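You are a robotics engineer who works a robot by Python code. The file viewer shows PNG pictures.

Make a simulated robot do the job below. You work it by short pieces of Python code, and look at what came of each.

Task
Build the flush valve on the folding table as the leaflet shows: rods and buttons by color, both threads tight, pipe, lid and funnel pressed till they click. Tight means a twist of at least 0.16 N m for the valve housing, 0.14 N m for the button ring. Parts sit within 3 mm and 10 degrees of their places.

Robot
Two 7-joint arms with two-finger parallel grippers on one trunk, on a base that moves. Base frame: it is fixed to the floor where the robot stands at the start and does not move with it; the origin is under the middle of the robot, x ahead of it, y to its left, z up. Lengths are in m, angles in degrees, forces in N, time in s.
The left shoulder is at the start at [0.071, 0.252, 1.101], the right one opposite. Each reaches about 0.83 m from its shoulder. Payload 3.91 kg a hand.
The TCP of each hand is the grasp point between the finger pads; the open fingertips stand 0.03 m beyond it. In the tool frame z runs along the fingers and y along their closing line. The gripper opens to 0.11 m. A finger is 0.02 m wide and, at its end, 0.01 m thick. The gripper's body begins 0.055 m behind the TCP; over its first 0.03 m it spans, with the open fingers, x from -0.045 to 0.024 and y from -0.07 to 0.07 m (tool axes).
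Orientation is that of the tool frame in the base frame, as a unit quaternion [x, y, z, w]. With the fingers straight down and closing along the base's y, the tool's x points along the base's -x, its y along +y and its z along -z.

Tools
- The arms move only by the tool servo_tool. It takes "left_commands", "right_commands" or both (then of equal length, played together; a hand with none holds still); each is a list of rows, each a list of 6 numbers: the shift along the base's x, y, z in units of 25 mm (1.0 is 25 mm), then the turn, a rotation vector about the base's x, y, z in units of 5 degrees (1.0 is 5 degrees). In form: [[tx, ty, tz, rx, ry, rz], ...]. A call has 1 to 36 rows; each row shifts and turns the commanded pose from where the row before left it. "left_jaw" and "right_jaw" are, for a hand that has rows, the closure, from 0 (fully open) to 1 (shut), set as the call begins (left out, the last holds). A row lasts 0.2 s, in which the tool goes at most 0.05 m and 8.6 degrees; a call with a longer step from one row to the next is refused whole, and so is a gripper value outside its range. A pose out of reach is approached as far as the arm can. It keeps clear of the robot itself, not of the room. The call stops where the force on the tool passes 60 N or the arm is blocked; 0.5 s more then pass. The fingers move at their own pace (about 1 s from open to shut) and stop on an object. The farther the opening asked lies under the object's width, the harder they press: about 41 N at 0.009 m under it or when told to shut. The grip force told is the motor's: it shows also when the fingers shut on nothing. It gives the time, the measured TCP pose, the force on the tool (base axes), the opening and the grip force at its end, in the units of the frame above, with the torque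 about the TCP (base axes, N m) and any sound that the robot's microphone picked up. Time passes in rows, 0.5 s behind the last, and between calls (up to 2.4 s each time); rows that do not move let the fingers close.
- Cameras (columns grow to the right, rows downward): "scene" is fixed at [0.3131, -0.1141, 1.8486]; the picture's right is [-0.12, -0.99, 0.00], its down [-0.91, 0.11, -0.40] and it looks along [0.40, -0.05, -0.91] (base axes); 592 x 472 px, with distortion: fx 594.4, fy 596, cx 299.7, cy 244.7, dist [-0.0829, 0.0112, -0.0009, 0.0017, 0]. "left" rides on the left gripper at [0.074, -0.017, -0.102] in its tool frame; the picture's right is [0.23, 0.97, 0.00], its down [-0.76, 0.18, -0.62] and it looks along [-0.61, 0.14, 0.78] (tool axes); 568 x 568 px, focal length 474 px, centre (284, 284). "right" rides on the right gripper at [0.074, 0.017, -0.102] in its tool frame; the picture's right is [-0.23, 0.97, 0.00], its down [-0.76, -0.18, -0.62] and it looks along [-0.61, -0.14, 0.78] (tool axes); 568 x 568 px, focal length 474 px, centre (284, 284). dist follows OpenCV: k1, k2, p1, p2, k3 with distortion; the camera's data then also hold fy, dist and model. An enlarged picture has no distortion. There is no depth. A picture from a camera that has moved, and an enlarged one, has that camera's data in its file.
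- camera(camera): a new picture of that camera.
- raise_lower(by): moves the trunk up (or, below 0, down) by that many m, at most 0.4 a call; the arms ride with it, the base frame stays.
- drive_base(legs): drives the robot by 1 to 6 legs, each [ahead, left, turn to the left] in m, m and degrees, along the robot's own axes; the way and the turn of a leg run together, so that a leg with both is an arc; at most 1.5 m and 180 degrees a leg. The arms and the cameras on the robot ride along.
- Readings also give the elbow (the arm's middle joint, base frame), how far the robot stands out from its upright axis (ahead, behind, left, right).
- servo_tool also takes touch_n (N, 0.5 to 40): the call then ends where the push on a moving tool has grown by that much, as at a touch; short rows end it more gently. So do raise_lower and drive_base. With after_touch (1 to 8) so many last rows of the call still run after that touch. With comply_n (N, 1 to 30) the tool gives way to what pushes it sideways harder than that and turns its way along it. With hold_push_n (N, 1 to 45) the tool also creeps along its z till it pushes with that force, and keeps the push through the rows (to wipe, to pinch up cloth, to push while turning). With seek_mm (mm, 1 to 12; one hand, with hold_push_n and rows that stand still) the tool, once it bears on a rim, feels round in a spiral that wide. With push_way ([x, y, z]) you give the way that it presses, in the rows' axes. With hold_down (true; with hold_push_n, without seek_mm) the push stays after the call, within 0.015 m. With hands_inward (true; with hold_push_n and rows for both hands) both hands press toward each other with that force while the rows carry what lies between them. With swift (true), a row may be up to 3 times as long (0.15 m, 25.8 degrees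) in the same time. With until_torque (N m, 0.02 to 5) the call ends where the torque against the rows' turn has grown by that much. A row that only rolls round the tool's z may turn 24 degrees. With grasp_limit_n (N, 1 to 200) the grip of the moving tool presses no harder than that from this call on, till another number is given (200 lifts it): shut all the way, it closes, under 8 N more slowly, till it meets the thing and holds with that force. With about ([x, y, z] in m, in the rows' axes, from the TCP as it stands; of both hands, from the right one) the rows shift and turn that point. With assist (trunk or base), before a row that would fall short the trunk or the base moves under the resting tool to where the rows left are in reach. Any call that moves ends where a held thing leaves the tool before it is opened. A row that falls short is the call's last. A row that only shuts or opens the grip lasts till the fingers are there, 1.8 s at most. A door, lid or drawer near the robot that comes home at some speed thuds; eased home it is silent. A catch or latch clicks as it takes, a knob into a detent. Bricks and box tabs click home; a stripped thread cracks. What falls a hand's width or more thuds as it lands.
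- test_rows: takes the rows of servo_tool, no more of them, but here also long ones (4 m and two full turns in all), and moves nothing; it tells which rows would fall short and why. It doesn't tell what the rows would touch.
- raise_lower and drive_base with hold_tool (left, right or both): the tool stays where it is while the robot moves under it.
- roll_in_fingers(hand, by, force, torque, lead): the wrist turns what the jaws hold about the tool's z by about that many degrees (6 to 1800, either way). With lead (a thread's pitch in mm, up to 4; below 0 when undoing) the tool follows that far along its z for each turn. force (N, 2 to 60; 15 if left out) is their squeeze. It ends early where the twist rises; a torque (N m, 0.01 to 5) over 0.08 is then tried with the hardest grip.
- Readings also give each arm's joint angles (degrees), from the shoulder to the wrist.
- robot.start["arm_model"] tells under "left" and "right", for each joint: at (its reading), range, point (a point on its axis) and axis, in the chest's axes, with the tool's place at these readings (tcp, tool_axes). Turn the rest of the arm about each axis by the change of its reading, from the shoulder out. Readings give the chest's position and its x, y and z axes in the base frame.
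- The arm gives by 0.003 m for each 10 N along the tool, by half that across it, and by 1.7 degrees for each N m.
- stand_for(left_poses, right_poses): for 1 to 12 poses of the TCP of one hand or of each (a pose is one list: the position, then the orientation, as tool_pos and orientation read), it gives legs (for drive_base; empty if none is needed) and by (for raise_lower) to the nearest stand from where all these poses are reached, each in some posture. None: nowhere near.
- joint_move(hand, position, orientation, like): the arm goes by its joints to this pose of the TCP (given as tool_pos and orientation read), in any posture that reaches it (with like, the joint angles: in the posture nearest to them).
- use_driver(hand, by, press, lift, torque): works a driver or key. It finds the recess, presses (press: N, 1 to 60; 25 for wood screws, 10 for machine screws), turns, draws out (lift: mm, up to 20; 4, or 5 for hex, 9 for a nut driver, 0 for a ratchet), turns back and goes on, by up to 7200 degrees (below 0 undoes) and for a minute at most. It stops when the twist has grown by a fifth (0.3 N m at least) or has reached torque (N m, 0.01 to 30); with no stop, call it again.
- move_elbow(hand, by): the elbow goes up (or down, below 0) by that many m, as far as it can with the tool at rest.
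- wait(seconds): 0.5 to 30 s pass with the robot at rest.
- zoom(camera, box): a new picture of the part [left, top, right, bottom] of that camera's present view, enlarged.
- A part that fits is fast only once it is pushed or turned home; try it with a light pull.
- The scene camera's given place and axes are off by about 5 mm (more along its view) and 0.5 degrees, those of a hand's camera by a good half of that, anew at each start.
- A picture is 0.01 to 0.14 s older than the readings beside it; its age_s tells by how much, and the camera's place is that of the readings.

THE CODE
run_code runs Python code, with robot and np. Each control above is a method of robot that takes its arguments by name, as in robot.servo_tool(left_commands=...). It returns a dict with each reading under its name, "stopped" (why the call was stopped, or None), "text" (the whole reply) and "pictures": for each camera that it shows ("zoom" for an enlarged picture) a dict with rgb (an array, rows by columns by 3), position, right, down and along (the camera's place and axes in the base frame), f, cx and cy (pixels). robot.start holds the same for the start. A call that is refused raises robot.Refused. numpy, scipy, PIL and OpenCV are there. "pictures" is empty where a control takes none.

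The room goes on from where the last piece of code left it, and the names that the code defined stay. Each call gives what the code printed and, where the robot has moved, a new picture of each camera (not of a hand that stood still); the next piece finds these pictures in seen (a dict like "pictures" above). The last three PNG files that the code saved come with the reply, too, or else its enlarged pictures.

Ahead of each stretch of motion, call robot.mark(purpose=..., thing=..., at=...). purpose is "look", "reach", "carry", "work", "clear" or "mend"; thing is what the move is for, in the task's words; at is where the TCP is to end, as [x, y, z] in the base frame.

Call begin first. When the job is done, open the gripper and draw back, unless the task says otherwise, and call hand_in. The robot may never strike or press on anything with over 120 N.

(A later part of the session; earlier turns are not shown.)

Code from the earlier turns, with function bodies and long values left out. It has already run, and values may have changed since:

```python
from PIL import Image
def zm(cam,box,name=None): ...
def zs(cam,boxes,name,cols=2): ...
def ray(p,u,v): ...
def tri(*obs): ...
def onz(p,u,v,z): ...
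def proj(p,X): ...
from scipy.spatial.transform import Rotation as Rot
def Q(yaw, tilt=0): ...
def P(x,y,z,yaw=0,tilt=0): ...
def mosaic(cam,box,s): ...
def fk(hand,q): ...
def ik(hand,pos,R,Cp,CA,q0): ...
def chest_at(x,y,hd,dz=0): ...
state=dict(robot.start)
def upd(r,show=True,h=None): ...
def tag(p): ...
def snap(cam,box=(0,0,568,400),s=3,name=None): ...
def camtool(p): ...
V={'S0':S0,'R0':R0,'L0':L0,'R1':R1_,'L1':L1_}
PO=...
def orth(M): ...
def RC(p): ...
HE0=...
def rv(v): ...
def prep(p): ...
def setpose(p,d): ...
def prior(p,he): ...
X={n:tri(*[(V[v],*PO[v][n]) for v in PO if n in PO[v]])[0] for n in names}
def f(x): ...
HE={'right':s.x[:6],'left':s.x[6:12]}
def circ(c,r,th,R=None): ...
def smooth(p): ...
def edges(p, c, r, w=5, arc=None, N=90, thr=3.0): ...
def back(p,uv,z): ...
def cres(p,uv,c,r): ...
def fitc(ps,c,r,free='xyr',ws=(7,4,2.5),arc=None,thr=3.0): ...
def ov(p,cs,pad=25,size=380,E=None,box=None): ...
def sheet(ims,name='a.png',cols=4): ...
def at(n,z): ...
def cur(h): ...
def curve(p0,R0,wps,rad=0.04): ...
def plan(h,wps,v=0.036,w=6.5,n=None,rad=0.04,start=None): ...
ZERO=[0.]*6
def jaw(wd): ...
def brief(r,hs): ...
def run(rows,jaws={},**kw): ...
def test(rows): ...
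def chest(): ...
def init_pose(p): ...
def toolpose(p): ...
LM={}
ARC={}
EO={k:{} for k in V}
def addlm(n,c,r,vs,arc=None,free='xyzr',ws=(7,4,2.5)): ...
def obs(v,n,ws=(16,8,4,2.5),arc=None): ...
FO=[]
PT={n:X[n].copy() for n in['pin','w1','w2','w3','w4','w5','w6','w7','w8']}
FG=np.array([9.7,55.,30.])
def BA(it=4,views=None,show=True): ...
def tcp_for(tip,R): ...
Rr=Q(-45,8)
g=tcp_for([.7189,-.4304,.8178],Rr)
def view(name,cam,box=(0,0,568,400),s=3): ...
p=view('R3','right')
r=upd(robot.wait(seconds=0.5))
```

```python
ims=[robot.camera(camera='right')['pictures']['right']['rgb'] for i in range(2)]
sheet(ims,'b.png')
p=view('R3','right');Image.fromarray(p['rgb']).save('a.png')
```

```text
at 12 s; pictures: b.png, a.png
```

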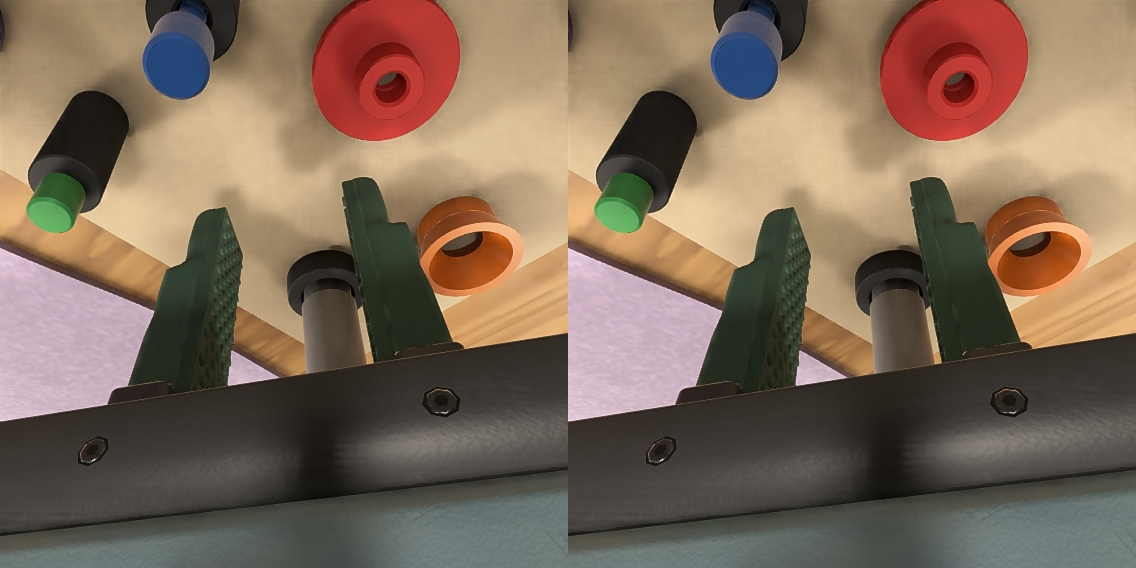

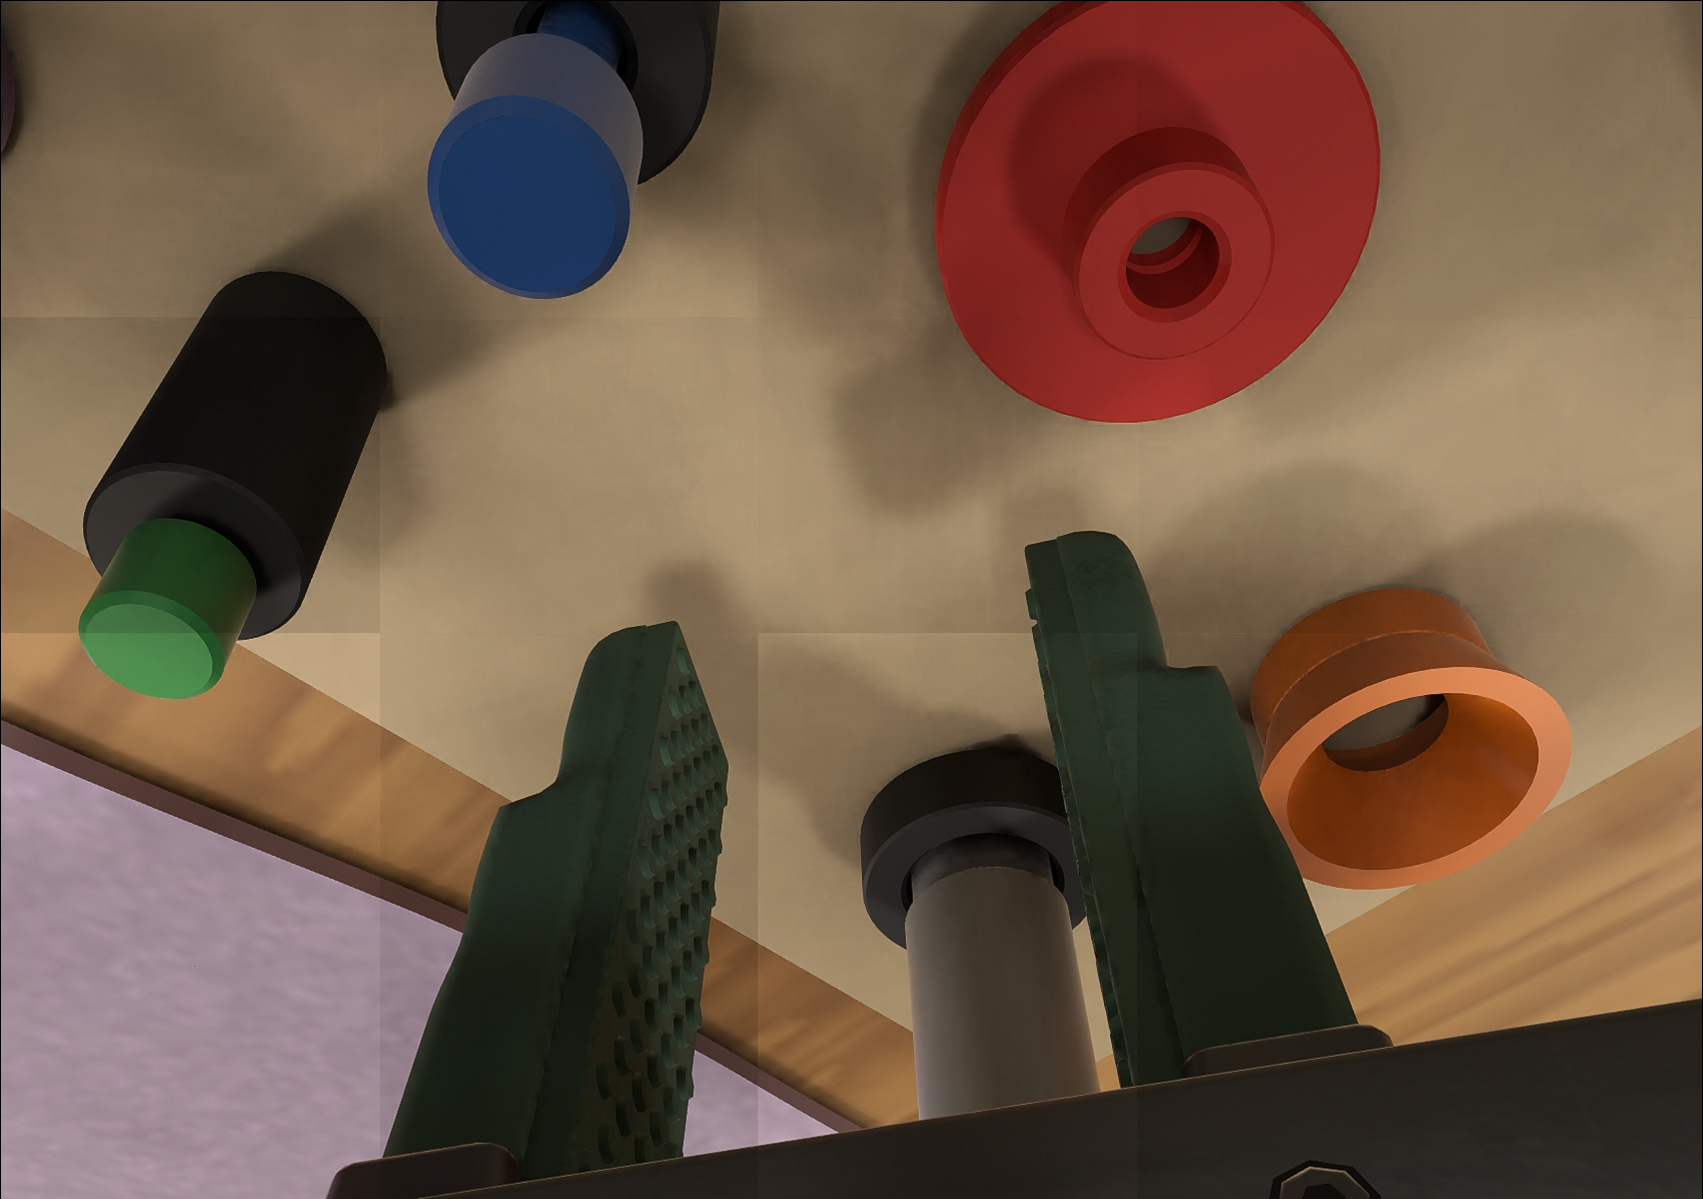

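```python
p=V['R3']
ims=[obs('R3',n,ws=(24,12,5,2.5)) for n in('fun','brod','grod')]
BA()
c0=onz(p,1172,264,.8245);c0[2]=LM['red'][2]
c,r,E,e=fitc(p,c0,.023,'xyz',ws=(14,7,3),arc=(70,290));print(c,r,e);ims.append(ov(p,[(c,r)],E=E[0]));redc=c
for z,r in[(.8245,.010),(.824,.0047),(.825,.0057)]:
    c,r,E,e=fitc(p,np.r_[redc[:2],z],r,'zr',ws=(8,4,3),thr=1);print(c,r,e);ims.append(ov(p,[(c,r)],E=E[0]))
c,r,E,e=fitc(p,np.r_[redc[:2],.811],.023,'z',ws=(8,4,3),arc=(-60,60));print(c,r,e);ims.append(ov(p,[(c,r)],E=E[0]))
sheet(ims);print(toolpose(p)[0],LM['red'],LM['brod'])
```

```text
worst [(7.1, ('prior', 'R2')), (5.1, ('prior', 'L0')), (4.7, ('prior', 'R0')), (4.5, ('prior', 'L1')), (4.2, ('S0', 'w3')), (4.0, ('he', 'right')), (3.3, ('prior', 'R3')), (3.3, ('he', 'left'))]
HE {'right': array([ 2.97, -0.55, -0.41, -0.05,  0.15,  0.35]), 'left': array([-2.81,  0.6 ,  1.84, -0.03,  0.14, -0.11])} [ 9.5921 55.1241 29.7728]
L0 tcp-reading mm [ 0.32 -0.07  0.43] [-0.3 -0.3  0.4 -0.7  0.2 -1.7  0.3  0.1 -0.3]
R1 tcp-reading mm [-0.35  0.06 -0.05] [ 0.7  0.1 -0.2 -0.2 -0.7  0.7 -0.7  0.  -0.6]
L1 tcp-reading mm [-0.17 -0.54  0.49] [ 0.  -0.9 -0.3  0.7  0.6 -0.7  0.2  0.  -0.2]
R2 tcp-reading mm [1.09 0.23 0.19] [ 0.2 -0.1 -0.1 -0.7 -0.1 -0.8  0.3 -0.4  0.8]
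L2 tcp-reading mm [-0.32  0.   -0.16] [-0.5  0.5 -0.3 -0.4 -0.4 -0.8  0.6  0.8 -0.1]
R3 tcp-reading mm [-0.22  0.2   0.2 ] [-0.7  0.5 -0.5 -0.1  1.  -0.7  0.  -0.5  0.2]
[ 0.7277 -0.3819  0.8146] 0.023 0.024995360919932708
[ 0.7277 -0.3819  0.8255] 0.009587610328683766 0.05086257923673024
[ 0.7277 -0.3819  0.8242] 0.004656201421954282 0.024099898746075474
[ 0.7277 -0.3819  0.8258] 0.005419550365376078 0.07562394341685802
[ 0.7277 -0.3819  0.8106] 0.023 0.021998129816300574
[ 0.716  -0.4239  0.8743] [ 0.7192 -0.4309  0.8145  0.023 ] [ 0.6678 -0.3867  0.8763  0.006 ]
at 12 s; pictures: a.png
```

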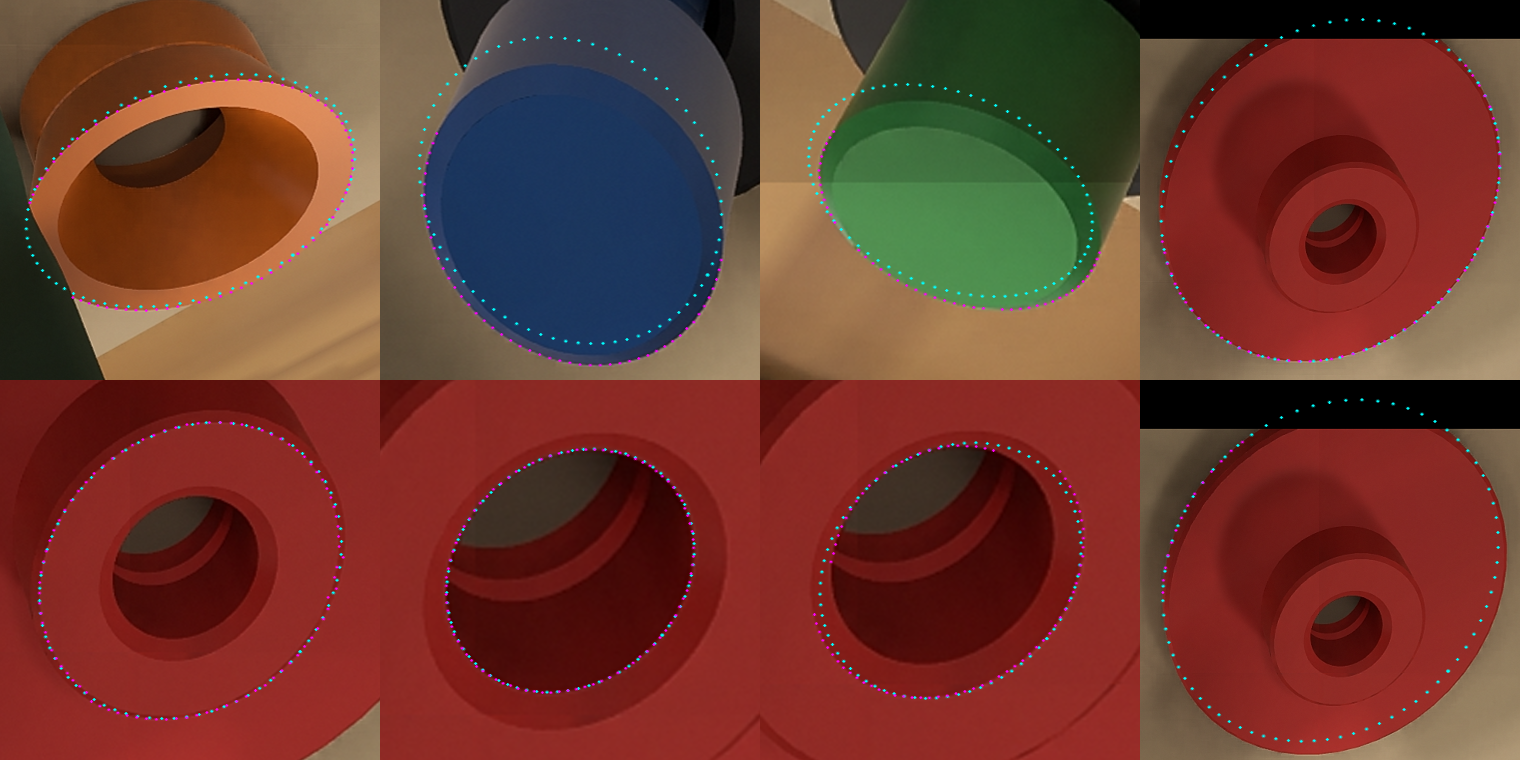

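```python
def est(name):
    tp,Rt=toolpose(V[name]);return tp,Rot.from_matrix(Rt)
def mark(pu,th,a): robot.mark(purpose=pu,thing=th,at=[float(v) for v in a])
g=np.r_[redc[:2],.8468];mark('reach','red seal disc',g)
run({'right':plan('right',[(g+[0,0,.022],Q(-45)),(g,Q(-45))],v=0.016,start=est('R3'))})
p=view('R4','right')
ims=[obs('R4',n,ws=(24,12,5,2.5)) for n in('fun',)]
LM['red2']=np.r_[redc,.023];ARC['red2']=(70,290);obs('R3','red2',ws=(4,2.5));ims.append(obs('R4','red2',ws=(24,12,5,2.5),arc=[(50,85),(130,230),(275,310)]))
BA(views=['R4']);print(est('R4')[0],est('R4')[1].inv().apply(LM['red2'][:3]-est('R4')[0]));sheet(ims)
```

```text
t 13.4 stopped: None | right joints allow a turn about the tool's z of: [270.0, -80.0]
  right [0.7273, -0.3818, 0.8468] ypr [-44.92   0.02   0.26] F [-1.1, 0.9, 4.6] T [-0.04, 0.11, 0.02] w 0.0356 g 0.1 q [113.  31. -90.  87. -96.  86. -92.]
   right joints allow a turn about the tool's z of [270.0, -80.0]
worst [(286.9, ('R4', 'fun')), (4.9, ('prior', 'R4')), (0.2, ('R4', 'red2'))]
R4 tcp-reading mm [ 0.44 -0.48  0.09] [-0.2  0.4 -0.4 -0.8  1.2 -0.6  0.1 -0.2  0.5]
[ 0.7277 -0.3823  0.8469] [0.0003 0.0001 0.0322]
at 13 s; pictures: scene, right, a.png
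```

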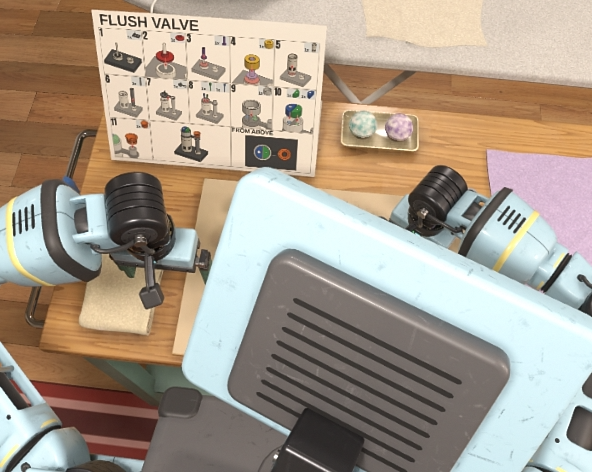

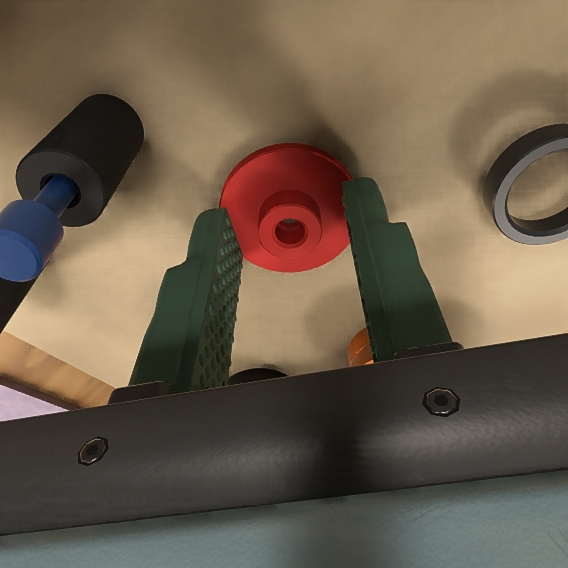

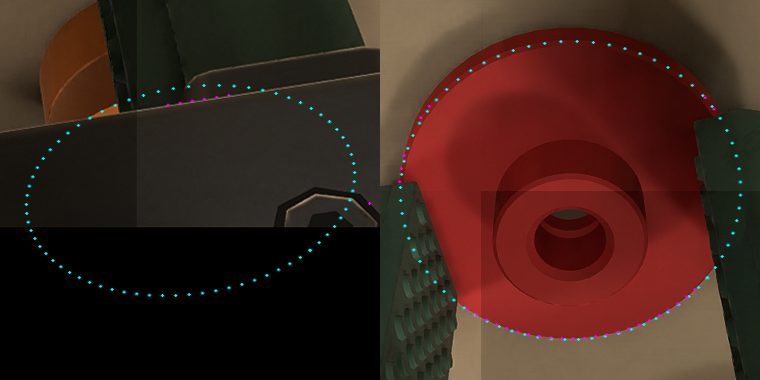

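```python
EO['R4'].pop('fun')
run({'right':[[0,0,.002/.025,0,0,0],ZERO,ZERO]},{'right':1.0},grasp_limit_n=20)
p=view('R5','right',(190,110,380,300))
c,r,E,e=fitc(p,LM['red2'][:3],.023,'xyz',ws=(14,7,3),arc=[(50,85),(150,210),(275,310)]);print(c,e)
sheet([ov(p,[(c,r)],E=E[0],size=600)])
```

```text
t 14.5 stopped: None | right joints allow a turn about the tool's z of: [270.0, -80.0]
  right [0.7274, -0.3818, 0.8471] ypr [-44.92  -0.15   0.06] F [1.0, 0.1, 0.1] T [-0.03, -0.01, 0.02] w 0.0192 g 19.2 q [113.  31. -90.  87. -95.  86. -92.]
   right_mean force [0.11, 0.23, 0.7]
   right joints allow a turn about the tool's z of [270.0, -80.0]
[ 0.7269 -0.3817  0.8151] 0.06945583320743139
at 14 s; pictures: scene, right, a.png
```

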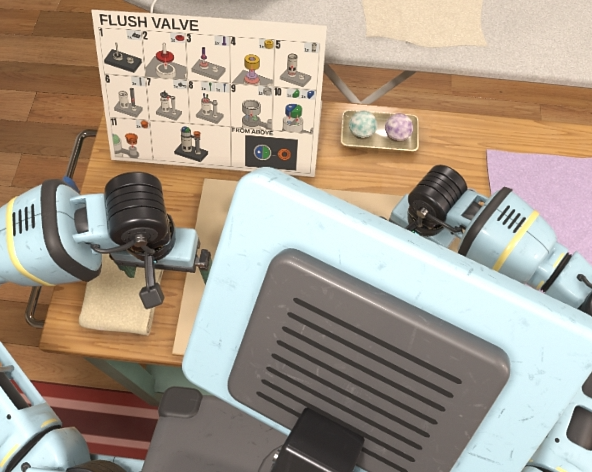

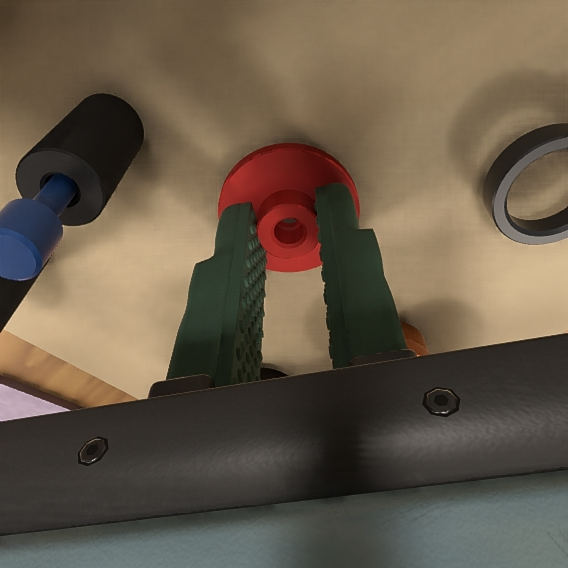

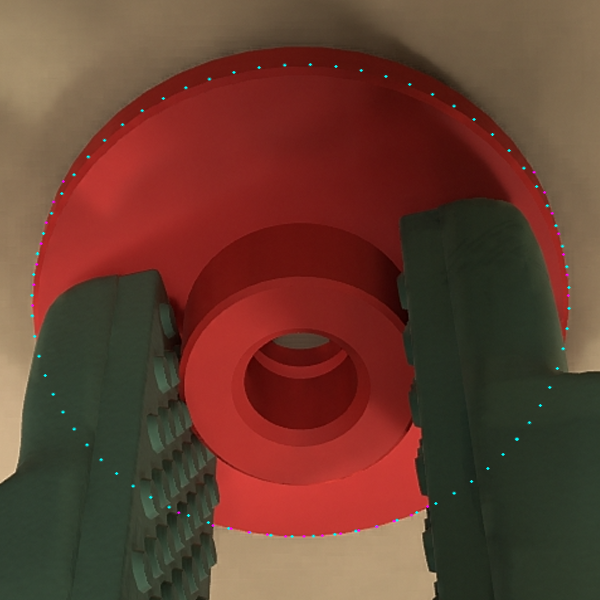

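```python
import inspect
V.pop('R5');redT=None
g=np.r_[LM['seat'][:2],.980];mark('carry','red seal disc',[g[0],g[1],.888])
p0=cur('right')[0]
run({'right':plan('right',[(p0+[0,0.005,.135],Q(-45)),(g,Q(-45))],rad=0.07)})
p=view('R5','right');Image.fromarray(p['rgb']).save('b.png')
ims=[obs('R5','seat',ws=(24,12,5,2.5),arc=(-120,120)),obs('R5','sock',ws=(24,12,5,2.5),arc=(-150,60))]
sheet(ims)
```

```text
t 17.1 stopped: None | right joints allow a turn about the tool's z of: [240.0, -100.0]
  right [0.6812, -0.1902, 0.9804] ypr [-44.92  -0.     0.  ] F [-0.1, -0.1, -0.5] T [-0.03, -0.01, 0.01] w 0.0191 g 18.7 q [124.  10. -83.  91. -85.  98. -67.]
   right joints allow a turn about the tool's z of [240.0, -100.0]
at 17 s; pictures: scene, right, b.png, a.png
```

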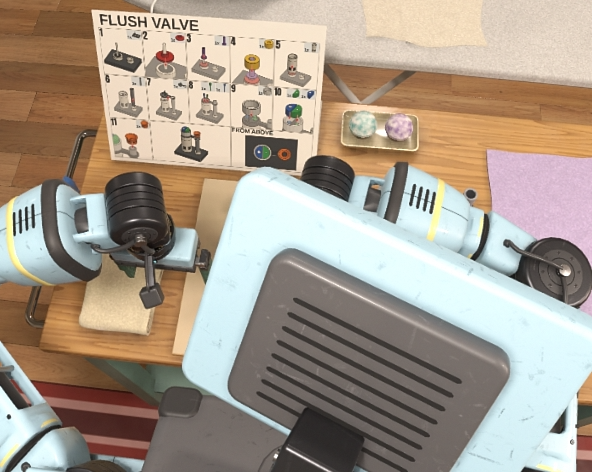

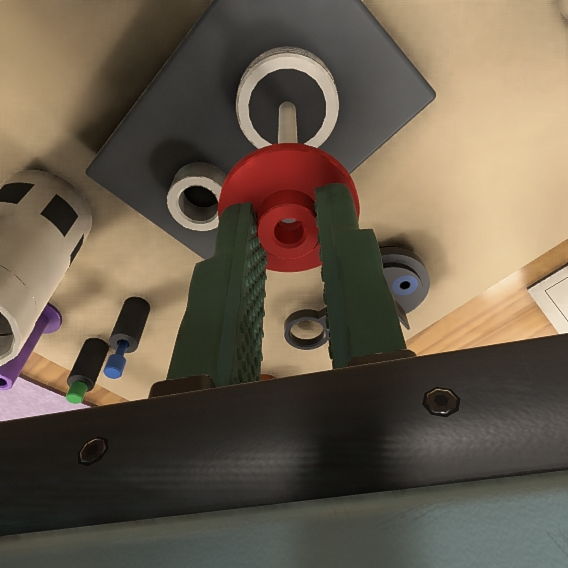

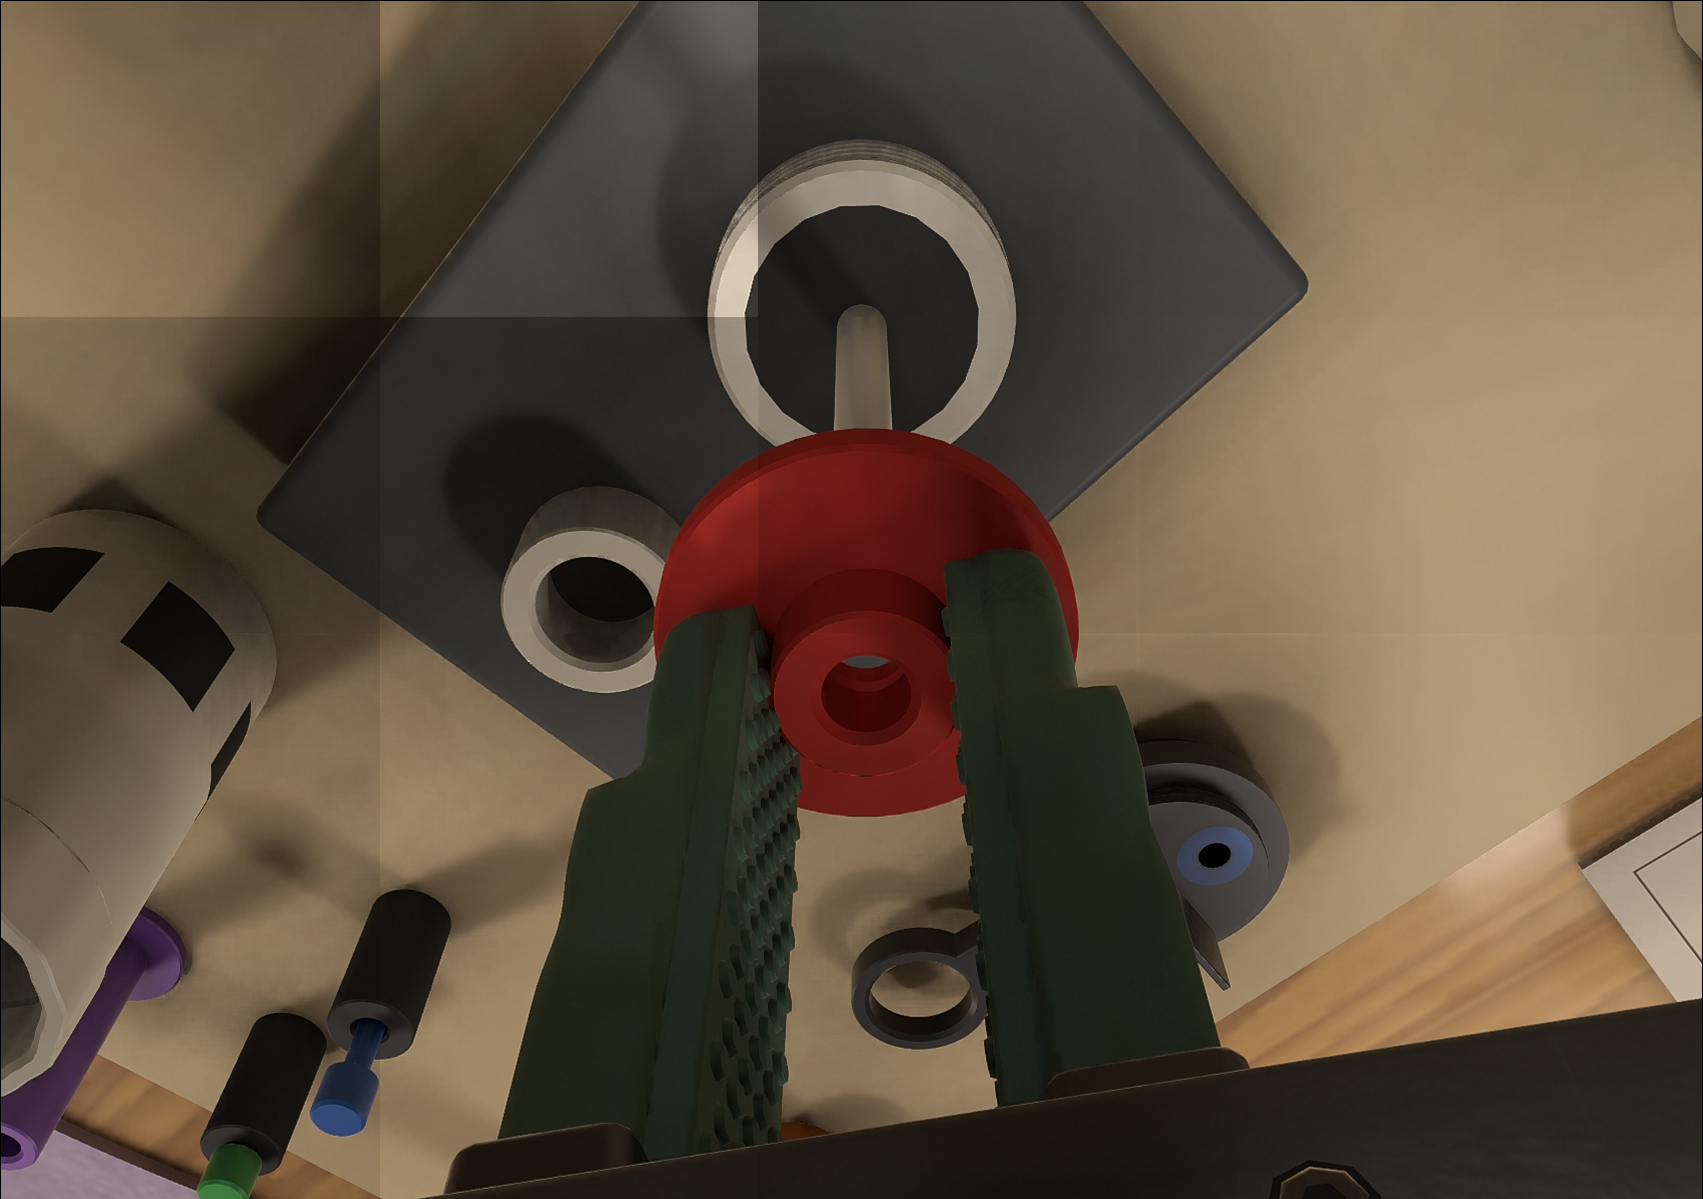

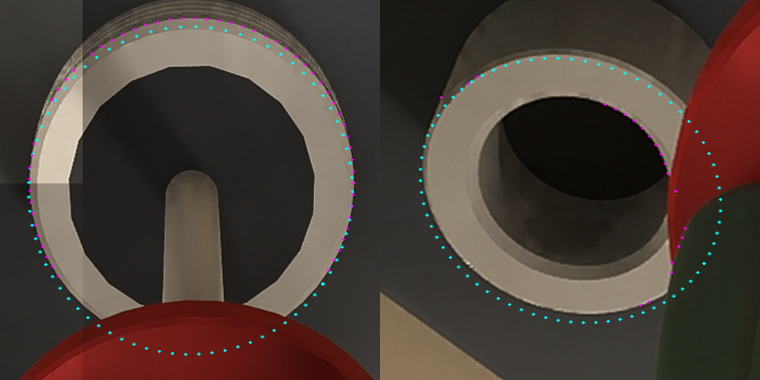

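```python
EO['R5']={}
addlm('seati',np.r_[LM['seat'][:2],.851],.019,'S0 L1 R0',ws=(7,4,3))
def obs(v,n,ws=(20,10,5,2.5),arc=None):
    p=V[v];c,r,E,e=fitc(p,LM[n][:3],LM[n][3],'xy',ws=ws,arc=arc or ARC[n]);c,r,E,e=fitc(p,c,r,'xyr',ws=(3,),arc=arc or ARC[n])
    E=E[0];E=E[np.abs(cres(p,E,c,r))<max(3.5*e,0.06)];EO.setdefault(v,{})[n]=E
def show(v,extra=[],name='a.png'):
    p=V[v];sheet([ov(p,[(LM[n][:3],LM[n][3])],E=E) for n,E in EO[v].items()]+extra,name)
obs('R5','seati',arc=(-140,140));obs('R5','lb',ws=(12,6,3));BA(views=['R5'])
obs('R5','sock',ws=(5,3));obs('R5','brod',ws=(6,3));obs('R5','lr',ws=(5,3))
for v in('S0','L1'): obs(v,'seat',ws=(3,),arc=(80,280))
EO['R0'].pop('seat');ARC['seat']=(80,280)
BA()
p=V['R5'];tp,Rt=toolpose(p)
c,r,E,e=fitc(p,tp+Rt@[0.0003,0,.0322],.023,'xyz',ws=(10,5,3),arc=[(70,88),(155,205),(272,290)]);print(c,e,Rt.T@(c-tp))
c2,r2,E2,e=fitc(p,c+[0,0,.0096],.00465,'xy',ws=(6,3),thr=1);print(c2,e,Rt.T@(c2-tp))
print(LM['seati'],LM['seat'],PT['pin'],LM['sock'])
show('R5',[ov(p,[(c,r),(c2,r2)],E=np.r_[E[0],E2[0]])])
```

```text
seati [ 0.6806 -0.1897  0.8501  0.0189] 0.074
worst [(9.6, ('prior', 'R5')), (2.0, ('R5', 'seati')), (0.5, ('R5', 'lb'))]
R5 tcp-reading mm [ 0.52 -0.96  0.51] [-0.6 -0.4 -1.3 -0.4 -0.3 -0.9 -0.8 -0.1 -0.2]
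worst [(8.3, ('prior', 'R2')), (6.1, ('prior', 'R5')), (5.1, ('prior', 'R0')), (5.0, ('prior', 'L0')), (4.6, ('prior', 'R4')), (4.4, ('prior', 'L1')), (4.3, ('S0', 'w3')), (4.1, ('prior', 'R3'))]
HE {'right': array([ 3.  , -0.51, -0.47, -0.04,  0.14,  0.35]), 'left': array([-2.89,  0.43,  1.71, -0.08,  0.18, -0.14])} [ 9.5925 55.1365 29.7124]
L1 tcp-reading mm [-0.19 -0.52  0.52] [ 0.  -0.9 -0.2  0.7  0.6 -0.6  0.3  0.  -0.1]
R2 tcp-reading mm [1.12 0.43 0.03] [ 0.2 -0.1  0.  -0.7  0.1 -0.9  0.4 -0.4  0.9]
L2 tcp-reading mm [-0.35  0.02 -0.15] [-0.5  0.5 -0.3 -0.5 -0.4 -0.8  0.6  0.8 -0.1]
R3 tcp-reading mm [-0.2   0.39  0.05] [-0.6  0.5 -0.4 -0.1  1.2 -0.9  0.1 -0.5  0.2]
R4 tcp-reading mm [ 0.28 -0.37  0.15] [-0.2  0.3 -0.4 -0.9  1.4 -0.6  0.1 -0.3  0.4]
R5 tcp-reading mm [ 0.35 -0.66  0.52] [-0.3 -0.3 -1.1 -0.6 -0.  -0.9 -0.6 -0.   0. ]
[ 0.6812 -0.1908  0.9486] 0.024279963169570457 [ 0.0004 -0.0002  0.0323]
[ 0.6811 -0.1908  0.9582] 0.010920697306621499 [ 0.0004 -0.0002  0.0227]
[ 0.6805 -0.1894  0.85    0.0189] [ 0.6805 -0.1894  0.8486  0.0251] [ 0.6796 -0.1894  0.9285] [ 0.6654 -0.2579  0.8524  0.0171]
at 17 s; pictures: a.png
```

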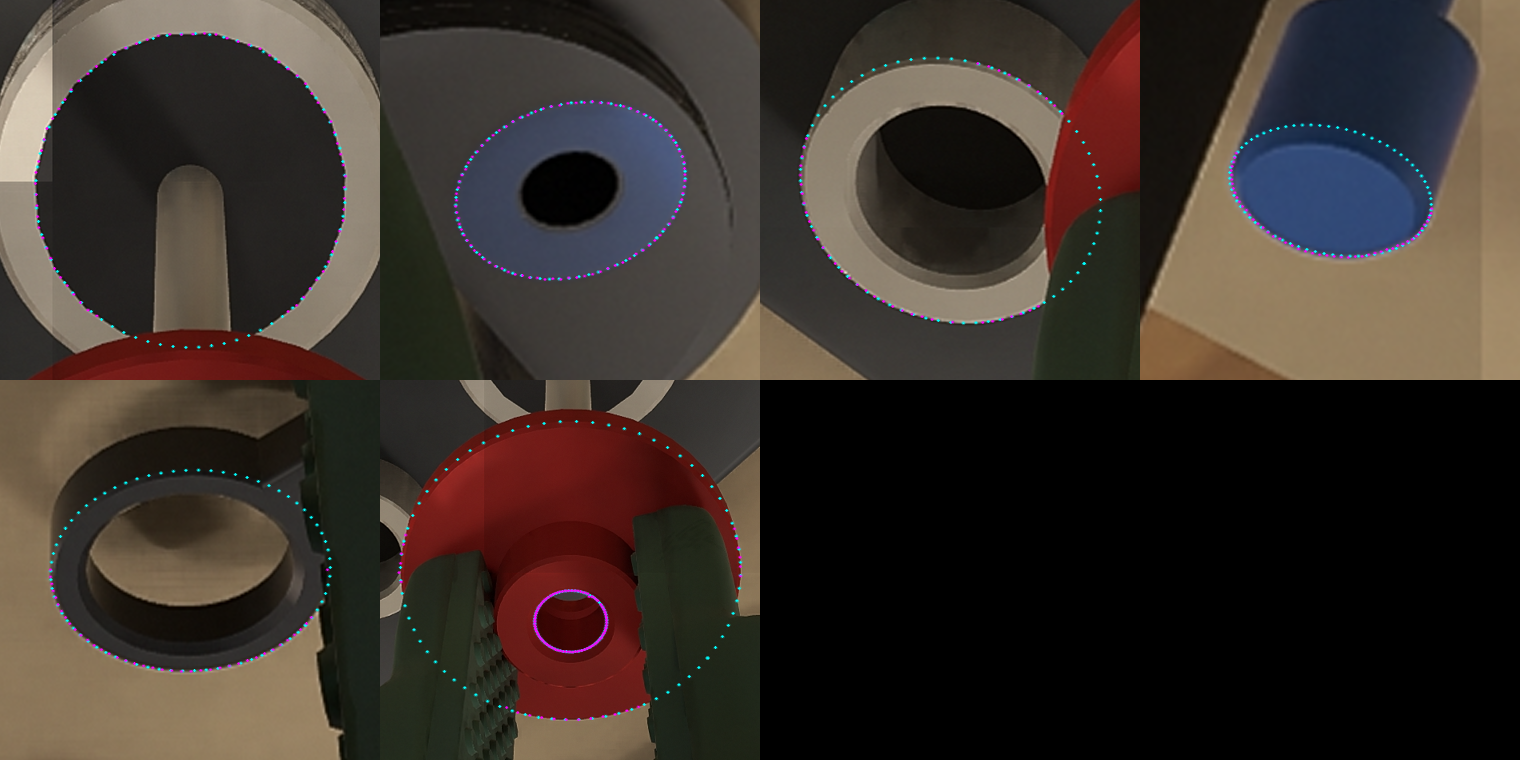

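```python
def lin(d,n,rot=(0,0,0)): return [list(map(float,np.r_[np.array(d)/.025/n,np.array(rot)/5/n]))]*n
rows=lin([-.0010,.0014,-.009],2)+lin([0,0,-.08],16)+lin([0,0,-.008],4)
r=run({'right':rows},touch_n=4)
```

```text
t 18.8 stopped: stopped in row 6 (right hand): the force on the tool changed by as much as was asked; the commanded pose now lies on the row's line, as far along as the tool got | right joints allow a turn about the tool's z of: [240.0, -100.0] / stopped in row 6 (right hand): the force on the tool changed by as much as was asked; the commanded pose now lies on the row's line, as far along as the tool got
  right [0.6796, -0.1902, 0.9612] ypr [-45.03  -0.09   0.21] F [3.0, -0.2, 0.3] T [0.04, -0.1, 0.0] w 0.0191 g 18.9 q [123.  11. -84.  92. -87.  96. -66.]
   right joints allow a turn about the tool's z of [240.0, -100.0]
at 19 s; pictures: scene, right
```

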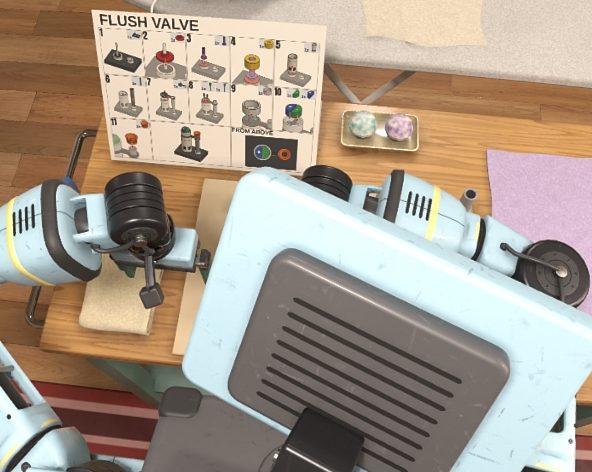

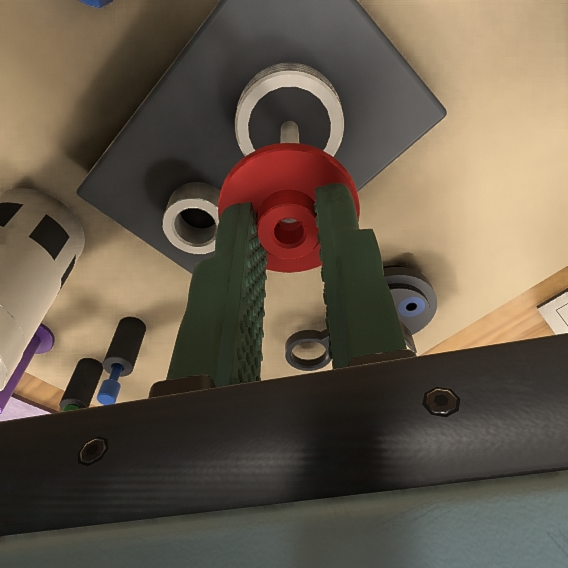

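```python
def locate(v,items,first=1):
    EO[v]={}
    for i,it in enumerate(items):
        n,arc=(it,None) if isinstance(it,str) else it
        try: obs(v,n,ws=(20,10,5,2.5) if i<first else (7,4,2.5),arc=arc)
        except Exception as ex: print('no',n)
        if i==first-1: BA(views=[v],show=False)
    BA(views=[v])
p=view('R6','right');locate('R6',[('seati',(-100,100)),'lb','sock','lr'],2)
tp,Rt=toolpose(p);print(tp,tp+Rt@[.0004,-.0002,.0323]);show('R6')
```

```text
worst [(2255.1, ('R6', 'lb')), (8.8, ('prior', 'R6')), (2.3, ('R6', 'seati')), (0.5, ('R6', 'lr')), (0.3, ('R6', 'sock'))]
R6 tcp-reading mm [-0.39  0.77  0.49] [-1.2 -0.9 -0.2  0.2  1.   0.1  1.   0.3 -0.7]
[ 0.6792 -0.1894  0.9617] [ 0.6789 -0.1892  0.9294]
at 19 s; pictures: a.png
```

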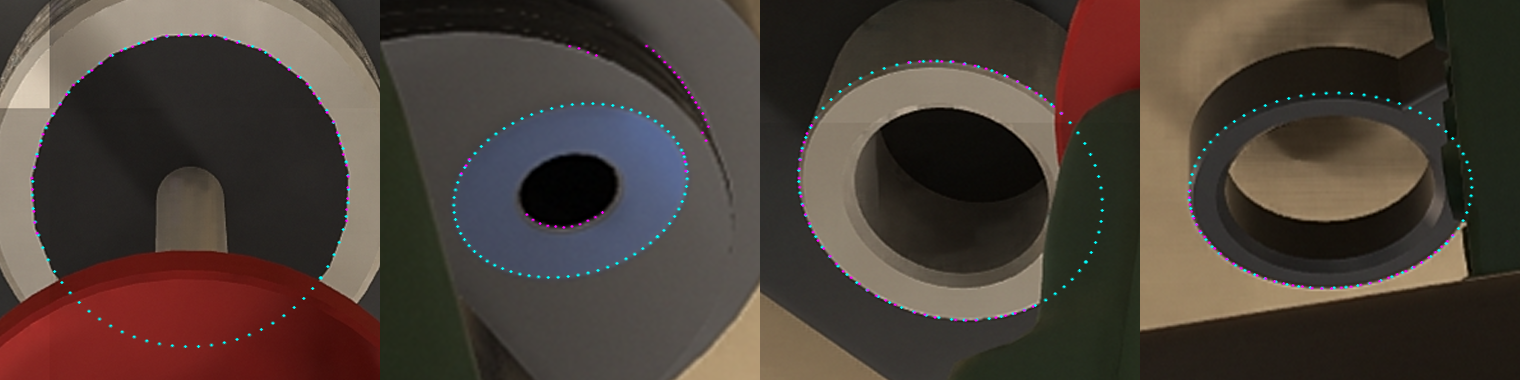

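```python
EO['R6'].pop('lb')
rows=lin([.0010,-.0001,-.004],1)+lin([.0007,0,-.065],13)+lin([0,0,-.008],4)
r=run({'right':rows},touch_n=5)
```

```text
t 19.7 stopped: stopped in row 2 (right hand): the force on the tool changed by as much as was asked; the commanded pose now lies on the row's line, as far along as the tool got | right joints allow a turn about the tool's z of: [240.0, -100.0] / stopped in row 2 (right hand): the force on the tool changed by as much as was asked; the commanded pose now lies on the row's line, as far along as the tool got
  right [0.6797, -0.1902, 0.9612] ypr [-45.03  -0.04   0.11] F [0.7, 0.7, -0.3] T [0.0, -0.02, -0.02] w 0.0187 g 18.1 q [123.  11. -84.  92. -87.  96. -66.]
   right joints allow a turn about the tool's z of [240.0, -100.0]
at 20 s; pictures: scene
```

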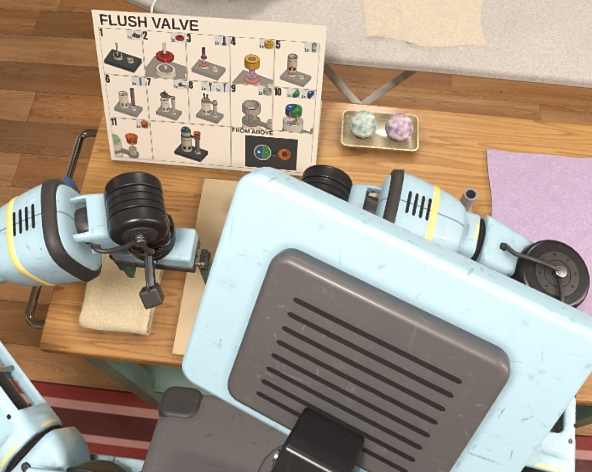

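```python
PT.pop('pin')
rows=lin([.0016,-.0002,0],1)+lin([0,0,-.004],2)+lin([0,0,-.065],13)+lin([0,0,-.008],4)
r=run({'right':rows},touch_n=5)
```

```text
t 21.3 stopped: stopped in row 5 (right hand): the force on the tool changed by as much as was asked; the commanded pose now lies on the row's line, as far along as the tool got | right joints allow a turn about the tool's z of: [240.0, -100.0] / stopped in row 5 (right hand): the force on the tool changed by as much as was asked; the commanded pose now lies on the row's line, as far along as the tool got
  right [0.6798, -0.1902, 0.9551] ypr [-44.92  -0.06  -0.15] F [0.1, 0.1, 0.5] T [-0.01, 0.02, 0.0] w 0.0187 g 18.9 q [122.  11. -84.  92. -88.  96. -66.]
   right joints allow a turn about the tool's z of [240.0, -100.0]
at 21 s; pictures: scene, right
```

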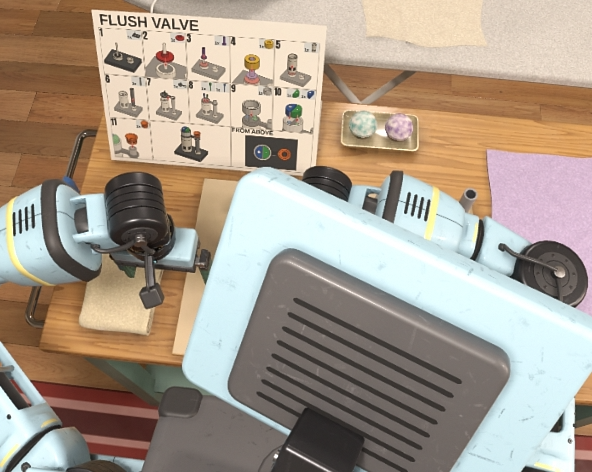

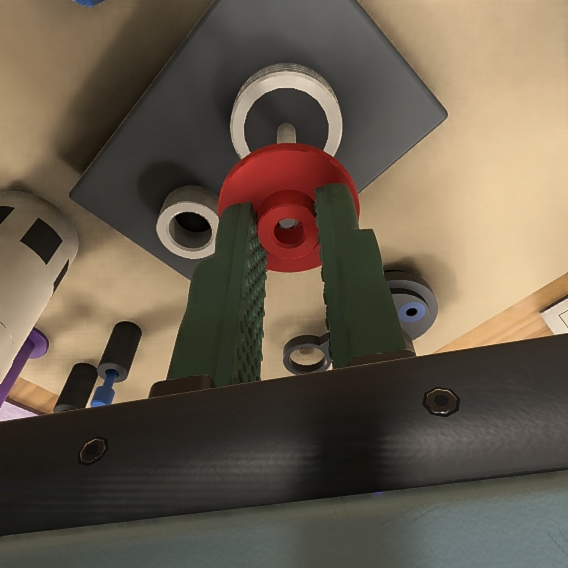

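```python
p=view('R7','right');locate('R7',[('seati',(-90,90)),'lb','sock','lr'],1)
tp,Rt=toolpose(p);print(tp,tp+Rt@[.0004,-.0002,.0323])
c,r,E,e=fitc(p,tp+Rt@[0.0003,0,.0322],.023,'xyz',ws=(10,5,3),arc=[(70,88),(155,205),(272,290)]);print(c,e,Rt.T@(c-tp))
c2,r2,E2,e=fitc(p,c+[0,0,.0096],.00465,'xy',ws=(6,3),thr=1);print(c2,e,Rt.T@(c2-tp))
show('R7',[ov(p,[(np.r_[LM['seati'][:2],.926],.0025),(np.r_[LM['seati'][:2],.9245],.004)],pad=60)])
_=zm('right',[240,180,335,275],'b.png')
```

```text
worst [(16.4, ('prior', 'R7')), (2.3, ('R7', 'seati')), (1.0, ('R7', 'lr')), (0.2, ('R7', 'sock')), (0.1, ('R7', 'lb'))]
R7 tcp-reading mm [1.58 0.59 0.25] [ 0.6 -1.5 -0.6 -0.3  0.7 -0.7 -0.3  0.  -0.7]
[ 0.6814 -0.1896  0.9554] [ 0.681  -0.1895  0.9231]
[ 0.681  -0.1895  0.9231] 0.028734733981974903 [ 0.0003 -0.0002  0.0323]
[ 0.6809 -0.1895  0.9327] 0.004792899344420107 [ 0.0004 -0.0003  0.0227]
at 21 s; pictures: a.png, b.png
```

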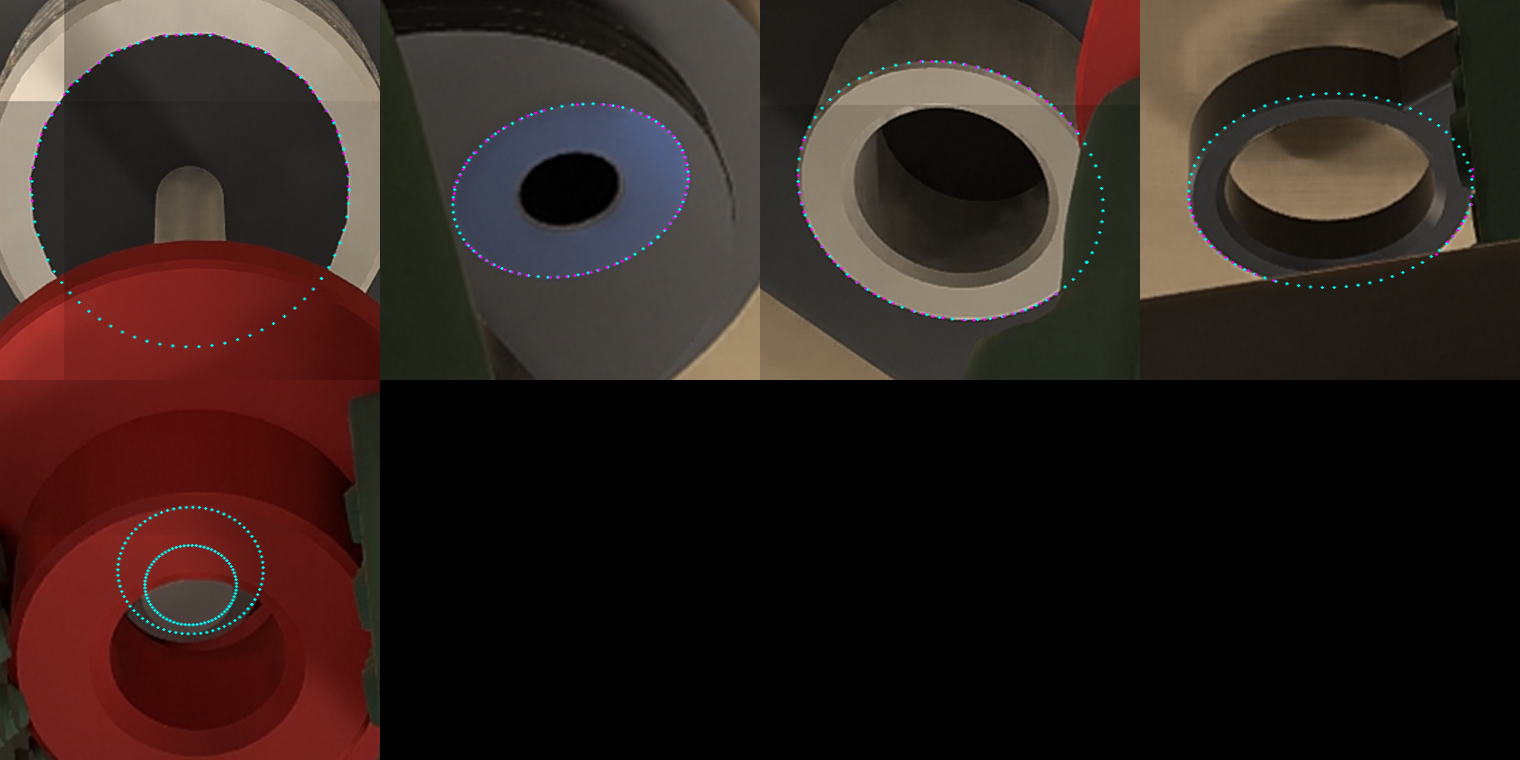

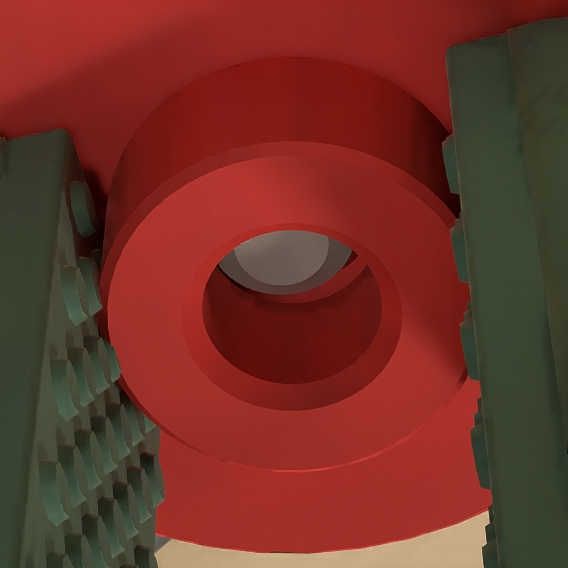

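```python
def prior(p,he):
    if p['cam']=='scene': return p['d']/[4,4,7,.4,.4,.4]
    t0,M0=HE0[p['cam']];h=he[p['cam']];R=np.stack([p['right'],p['down'],p['along']],1)
    Rt=R@(rv(h[3:])@M0).T;tp=p['position']-Rt@(t0+h[:3]/1000)
    Rt2=p['R0']@M0.T;tp2=p['p0']-Rt2@t0
    return np.r_[(tp-p['tp'])*1000/0.8,np.degrees(Rot.from_matrix(Rt@Rot.from_quat(p['tq']).as_matrix().T).as_rotvec())/0.1,(tp-tp2)*1000/0.9,np.degrees(Rot.from_matrix(Rt@Rt2.T).as_rotvec())/0.1]
rows=lin([-.0004,-.0003,0],1)+lin([0,0,-.004],2)+lin([0,0,-.06],12)+lin([0,0,-.0055],3)+[ZERO]*2
r=run({'right':rows},touch_n=10,comply_n=2)
```

```text
t 25.5 stopped: None | right joints allow a turn about the tool's z of: [240.0, -100.0]
  right [0.6819, -0.1901, 0.8871] ypr [-44.92  -0.06  -0.15] F [0.5, 0.3, 1.8] T [-0.04, 0.03, 0.02] w 0.0187 g 19.0 q [116.  11. -89.  92. -94.  91. -66.]
   right_mean force [-0.02, 0.3, 1.39]
   right joints allow a turn about the tool's z of [240.0, -100.0]
at 26 s; pictures: scene, right
```

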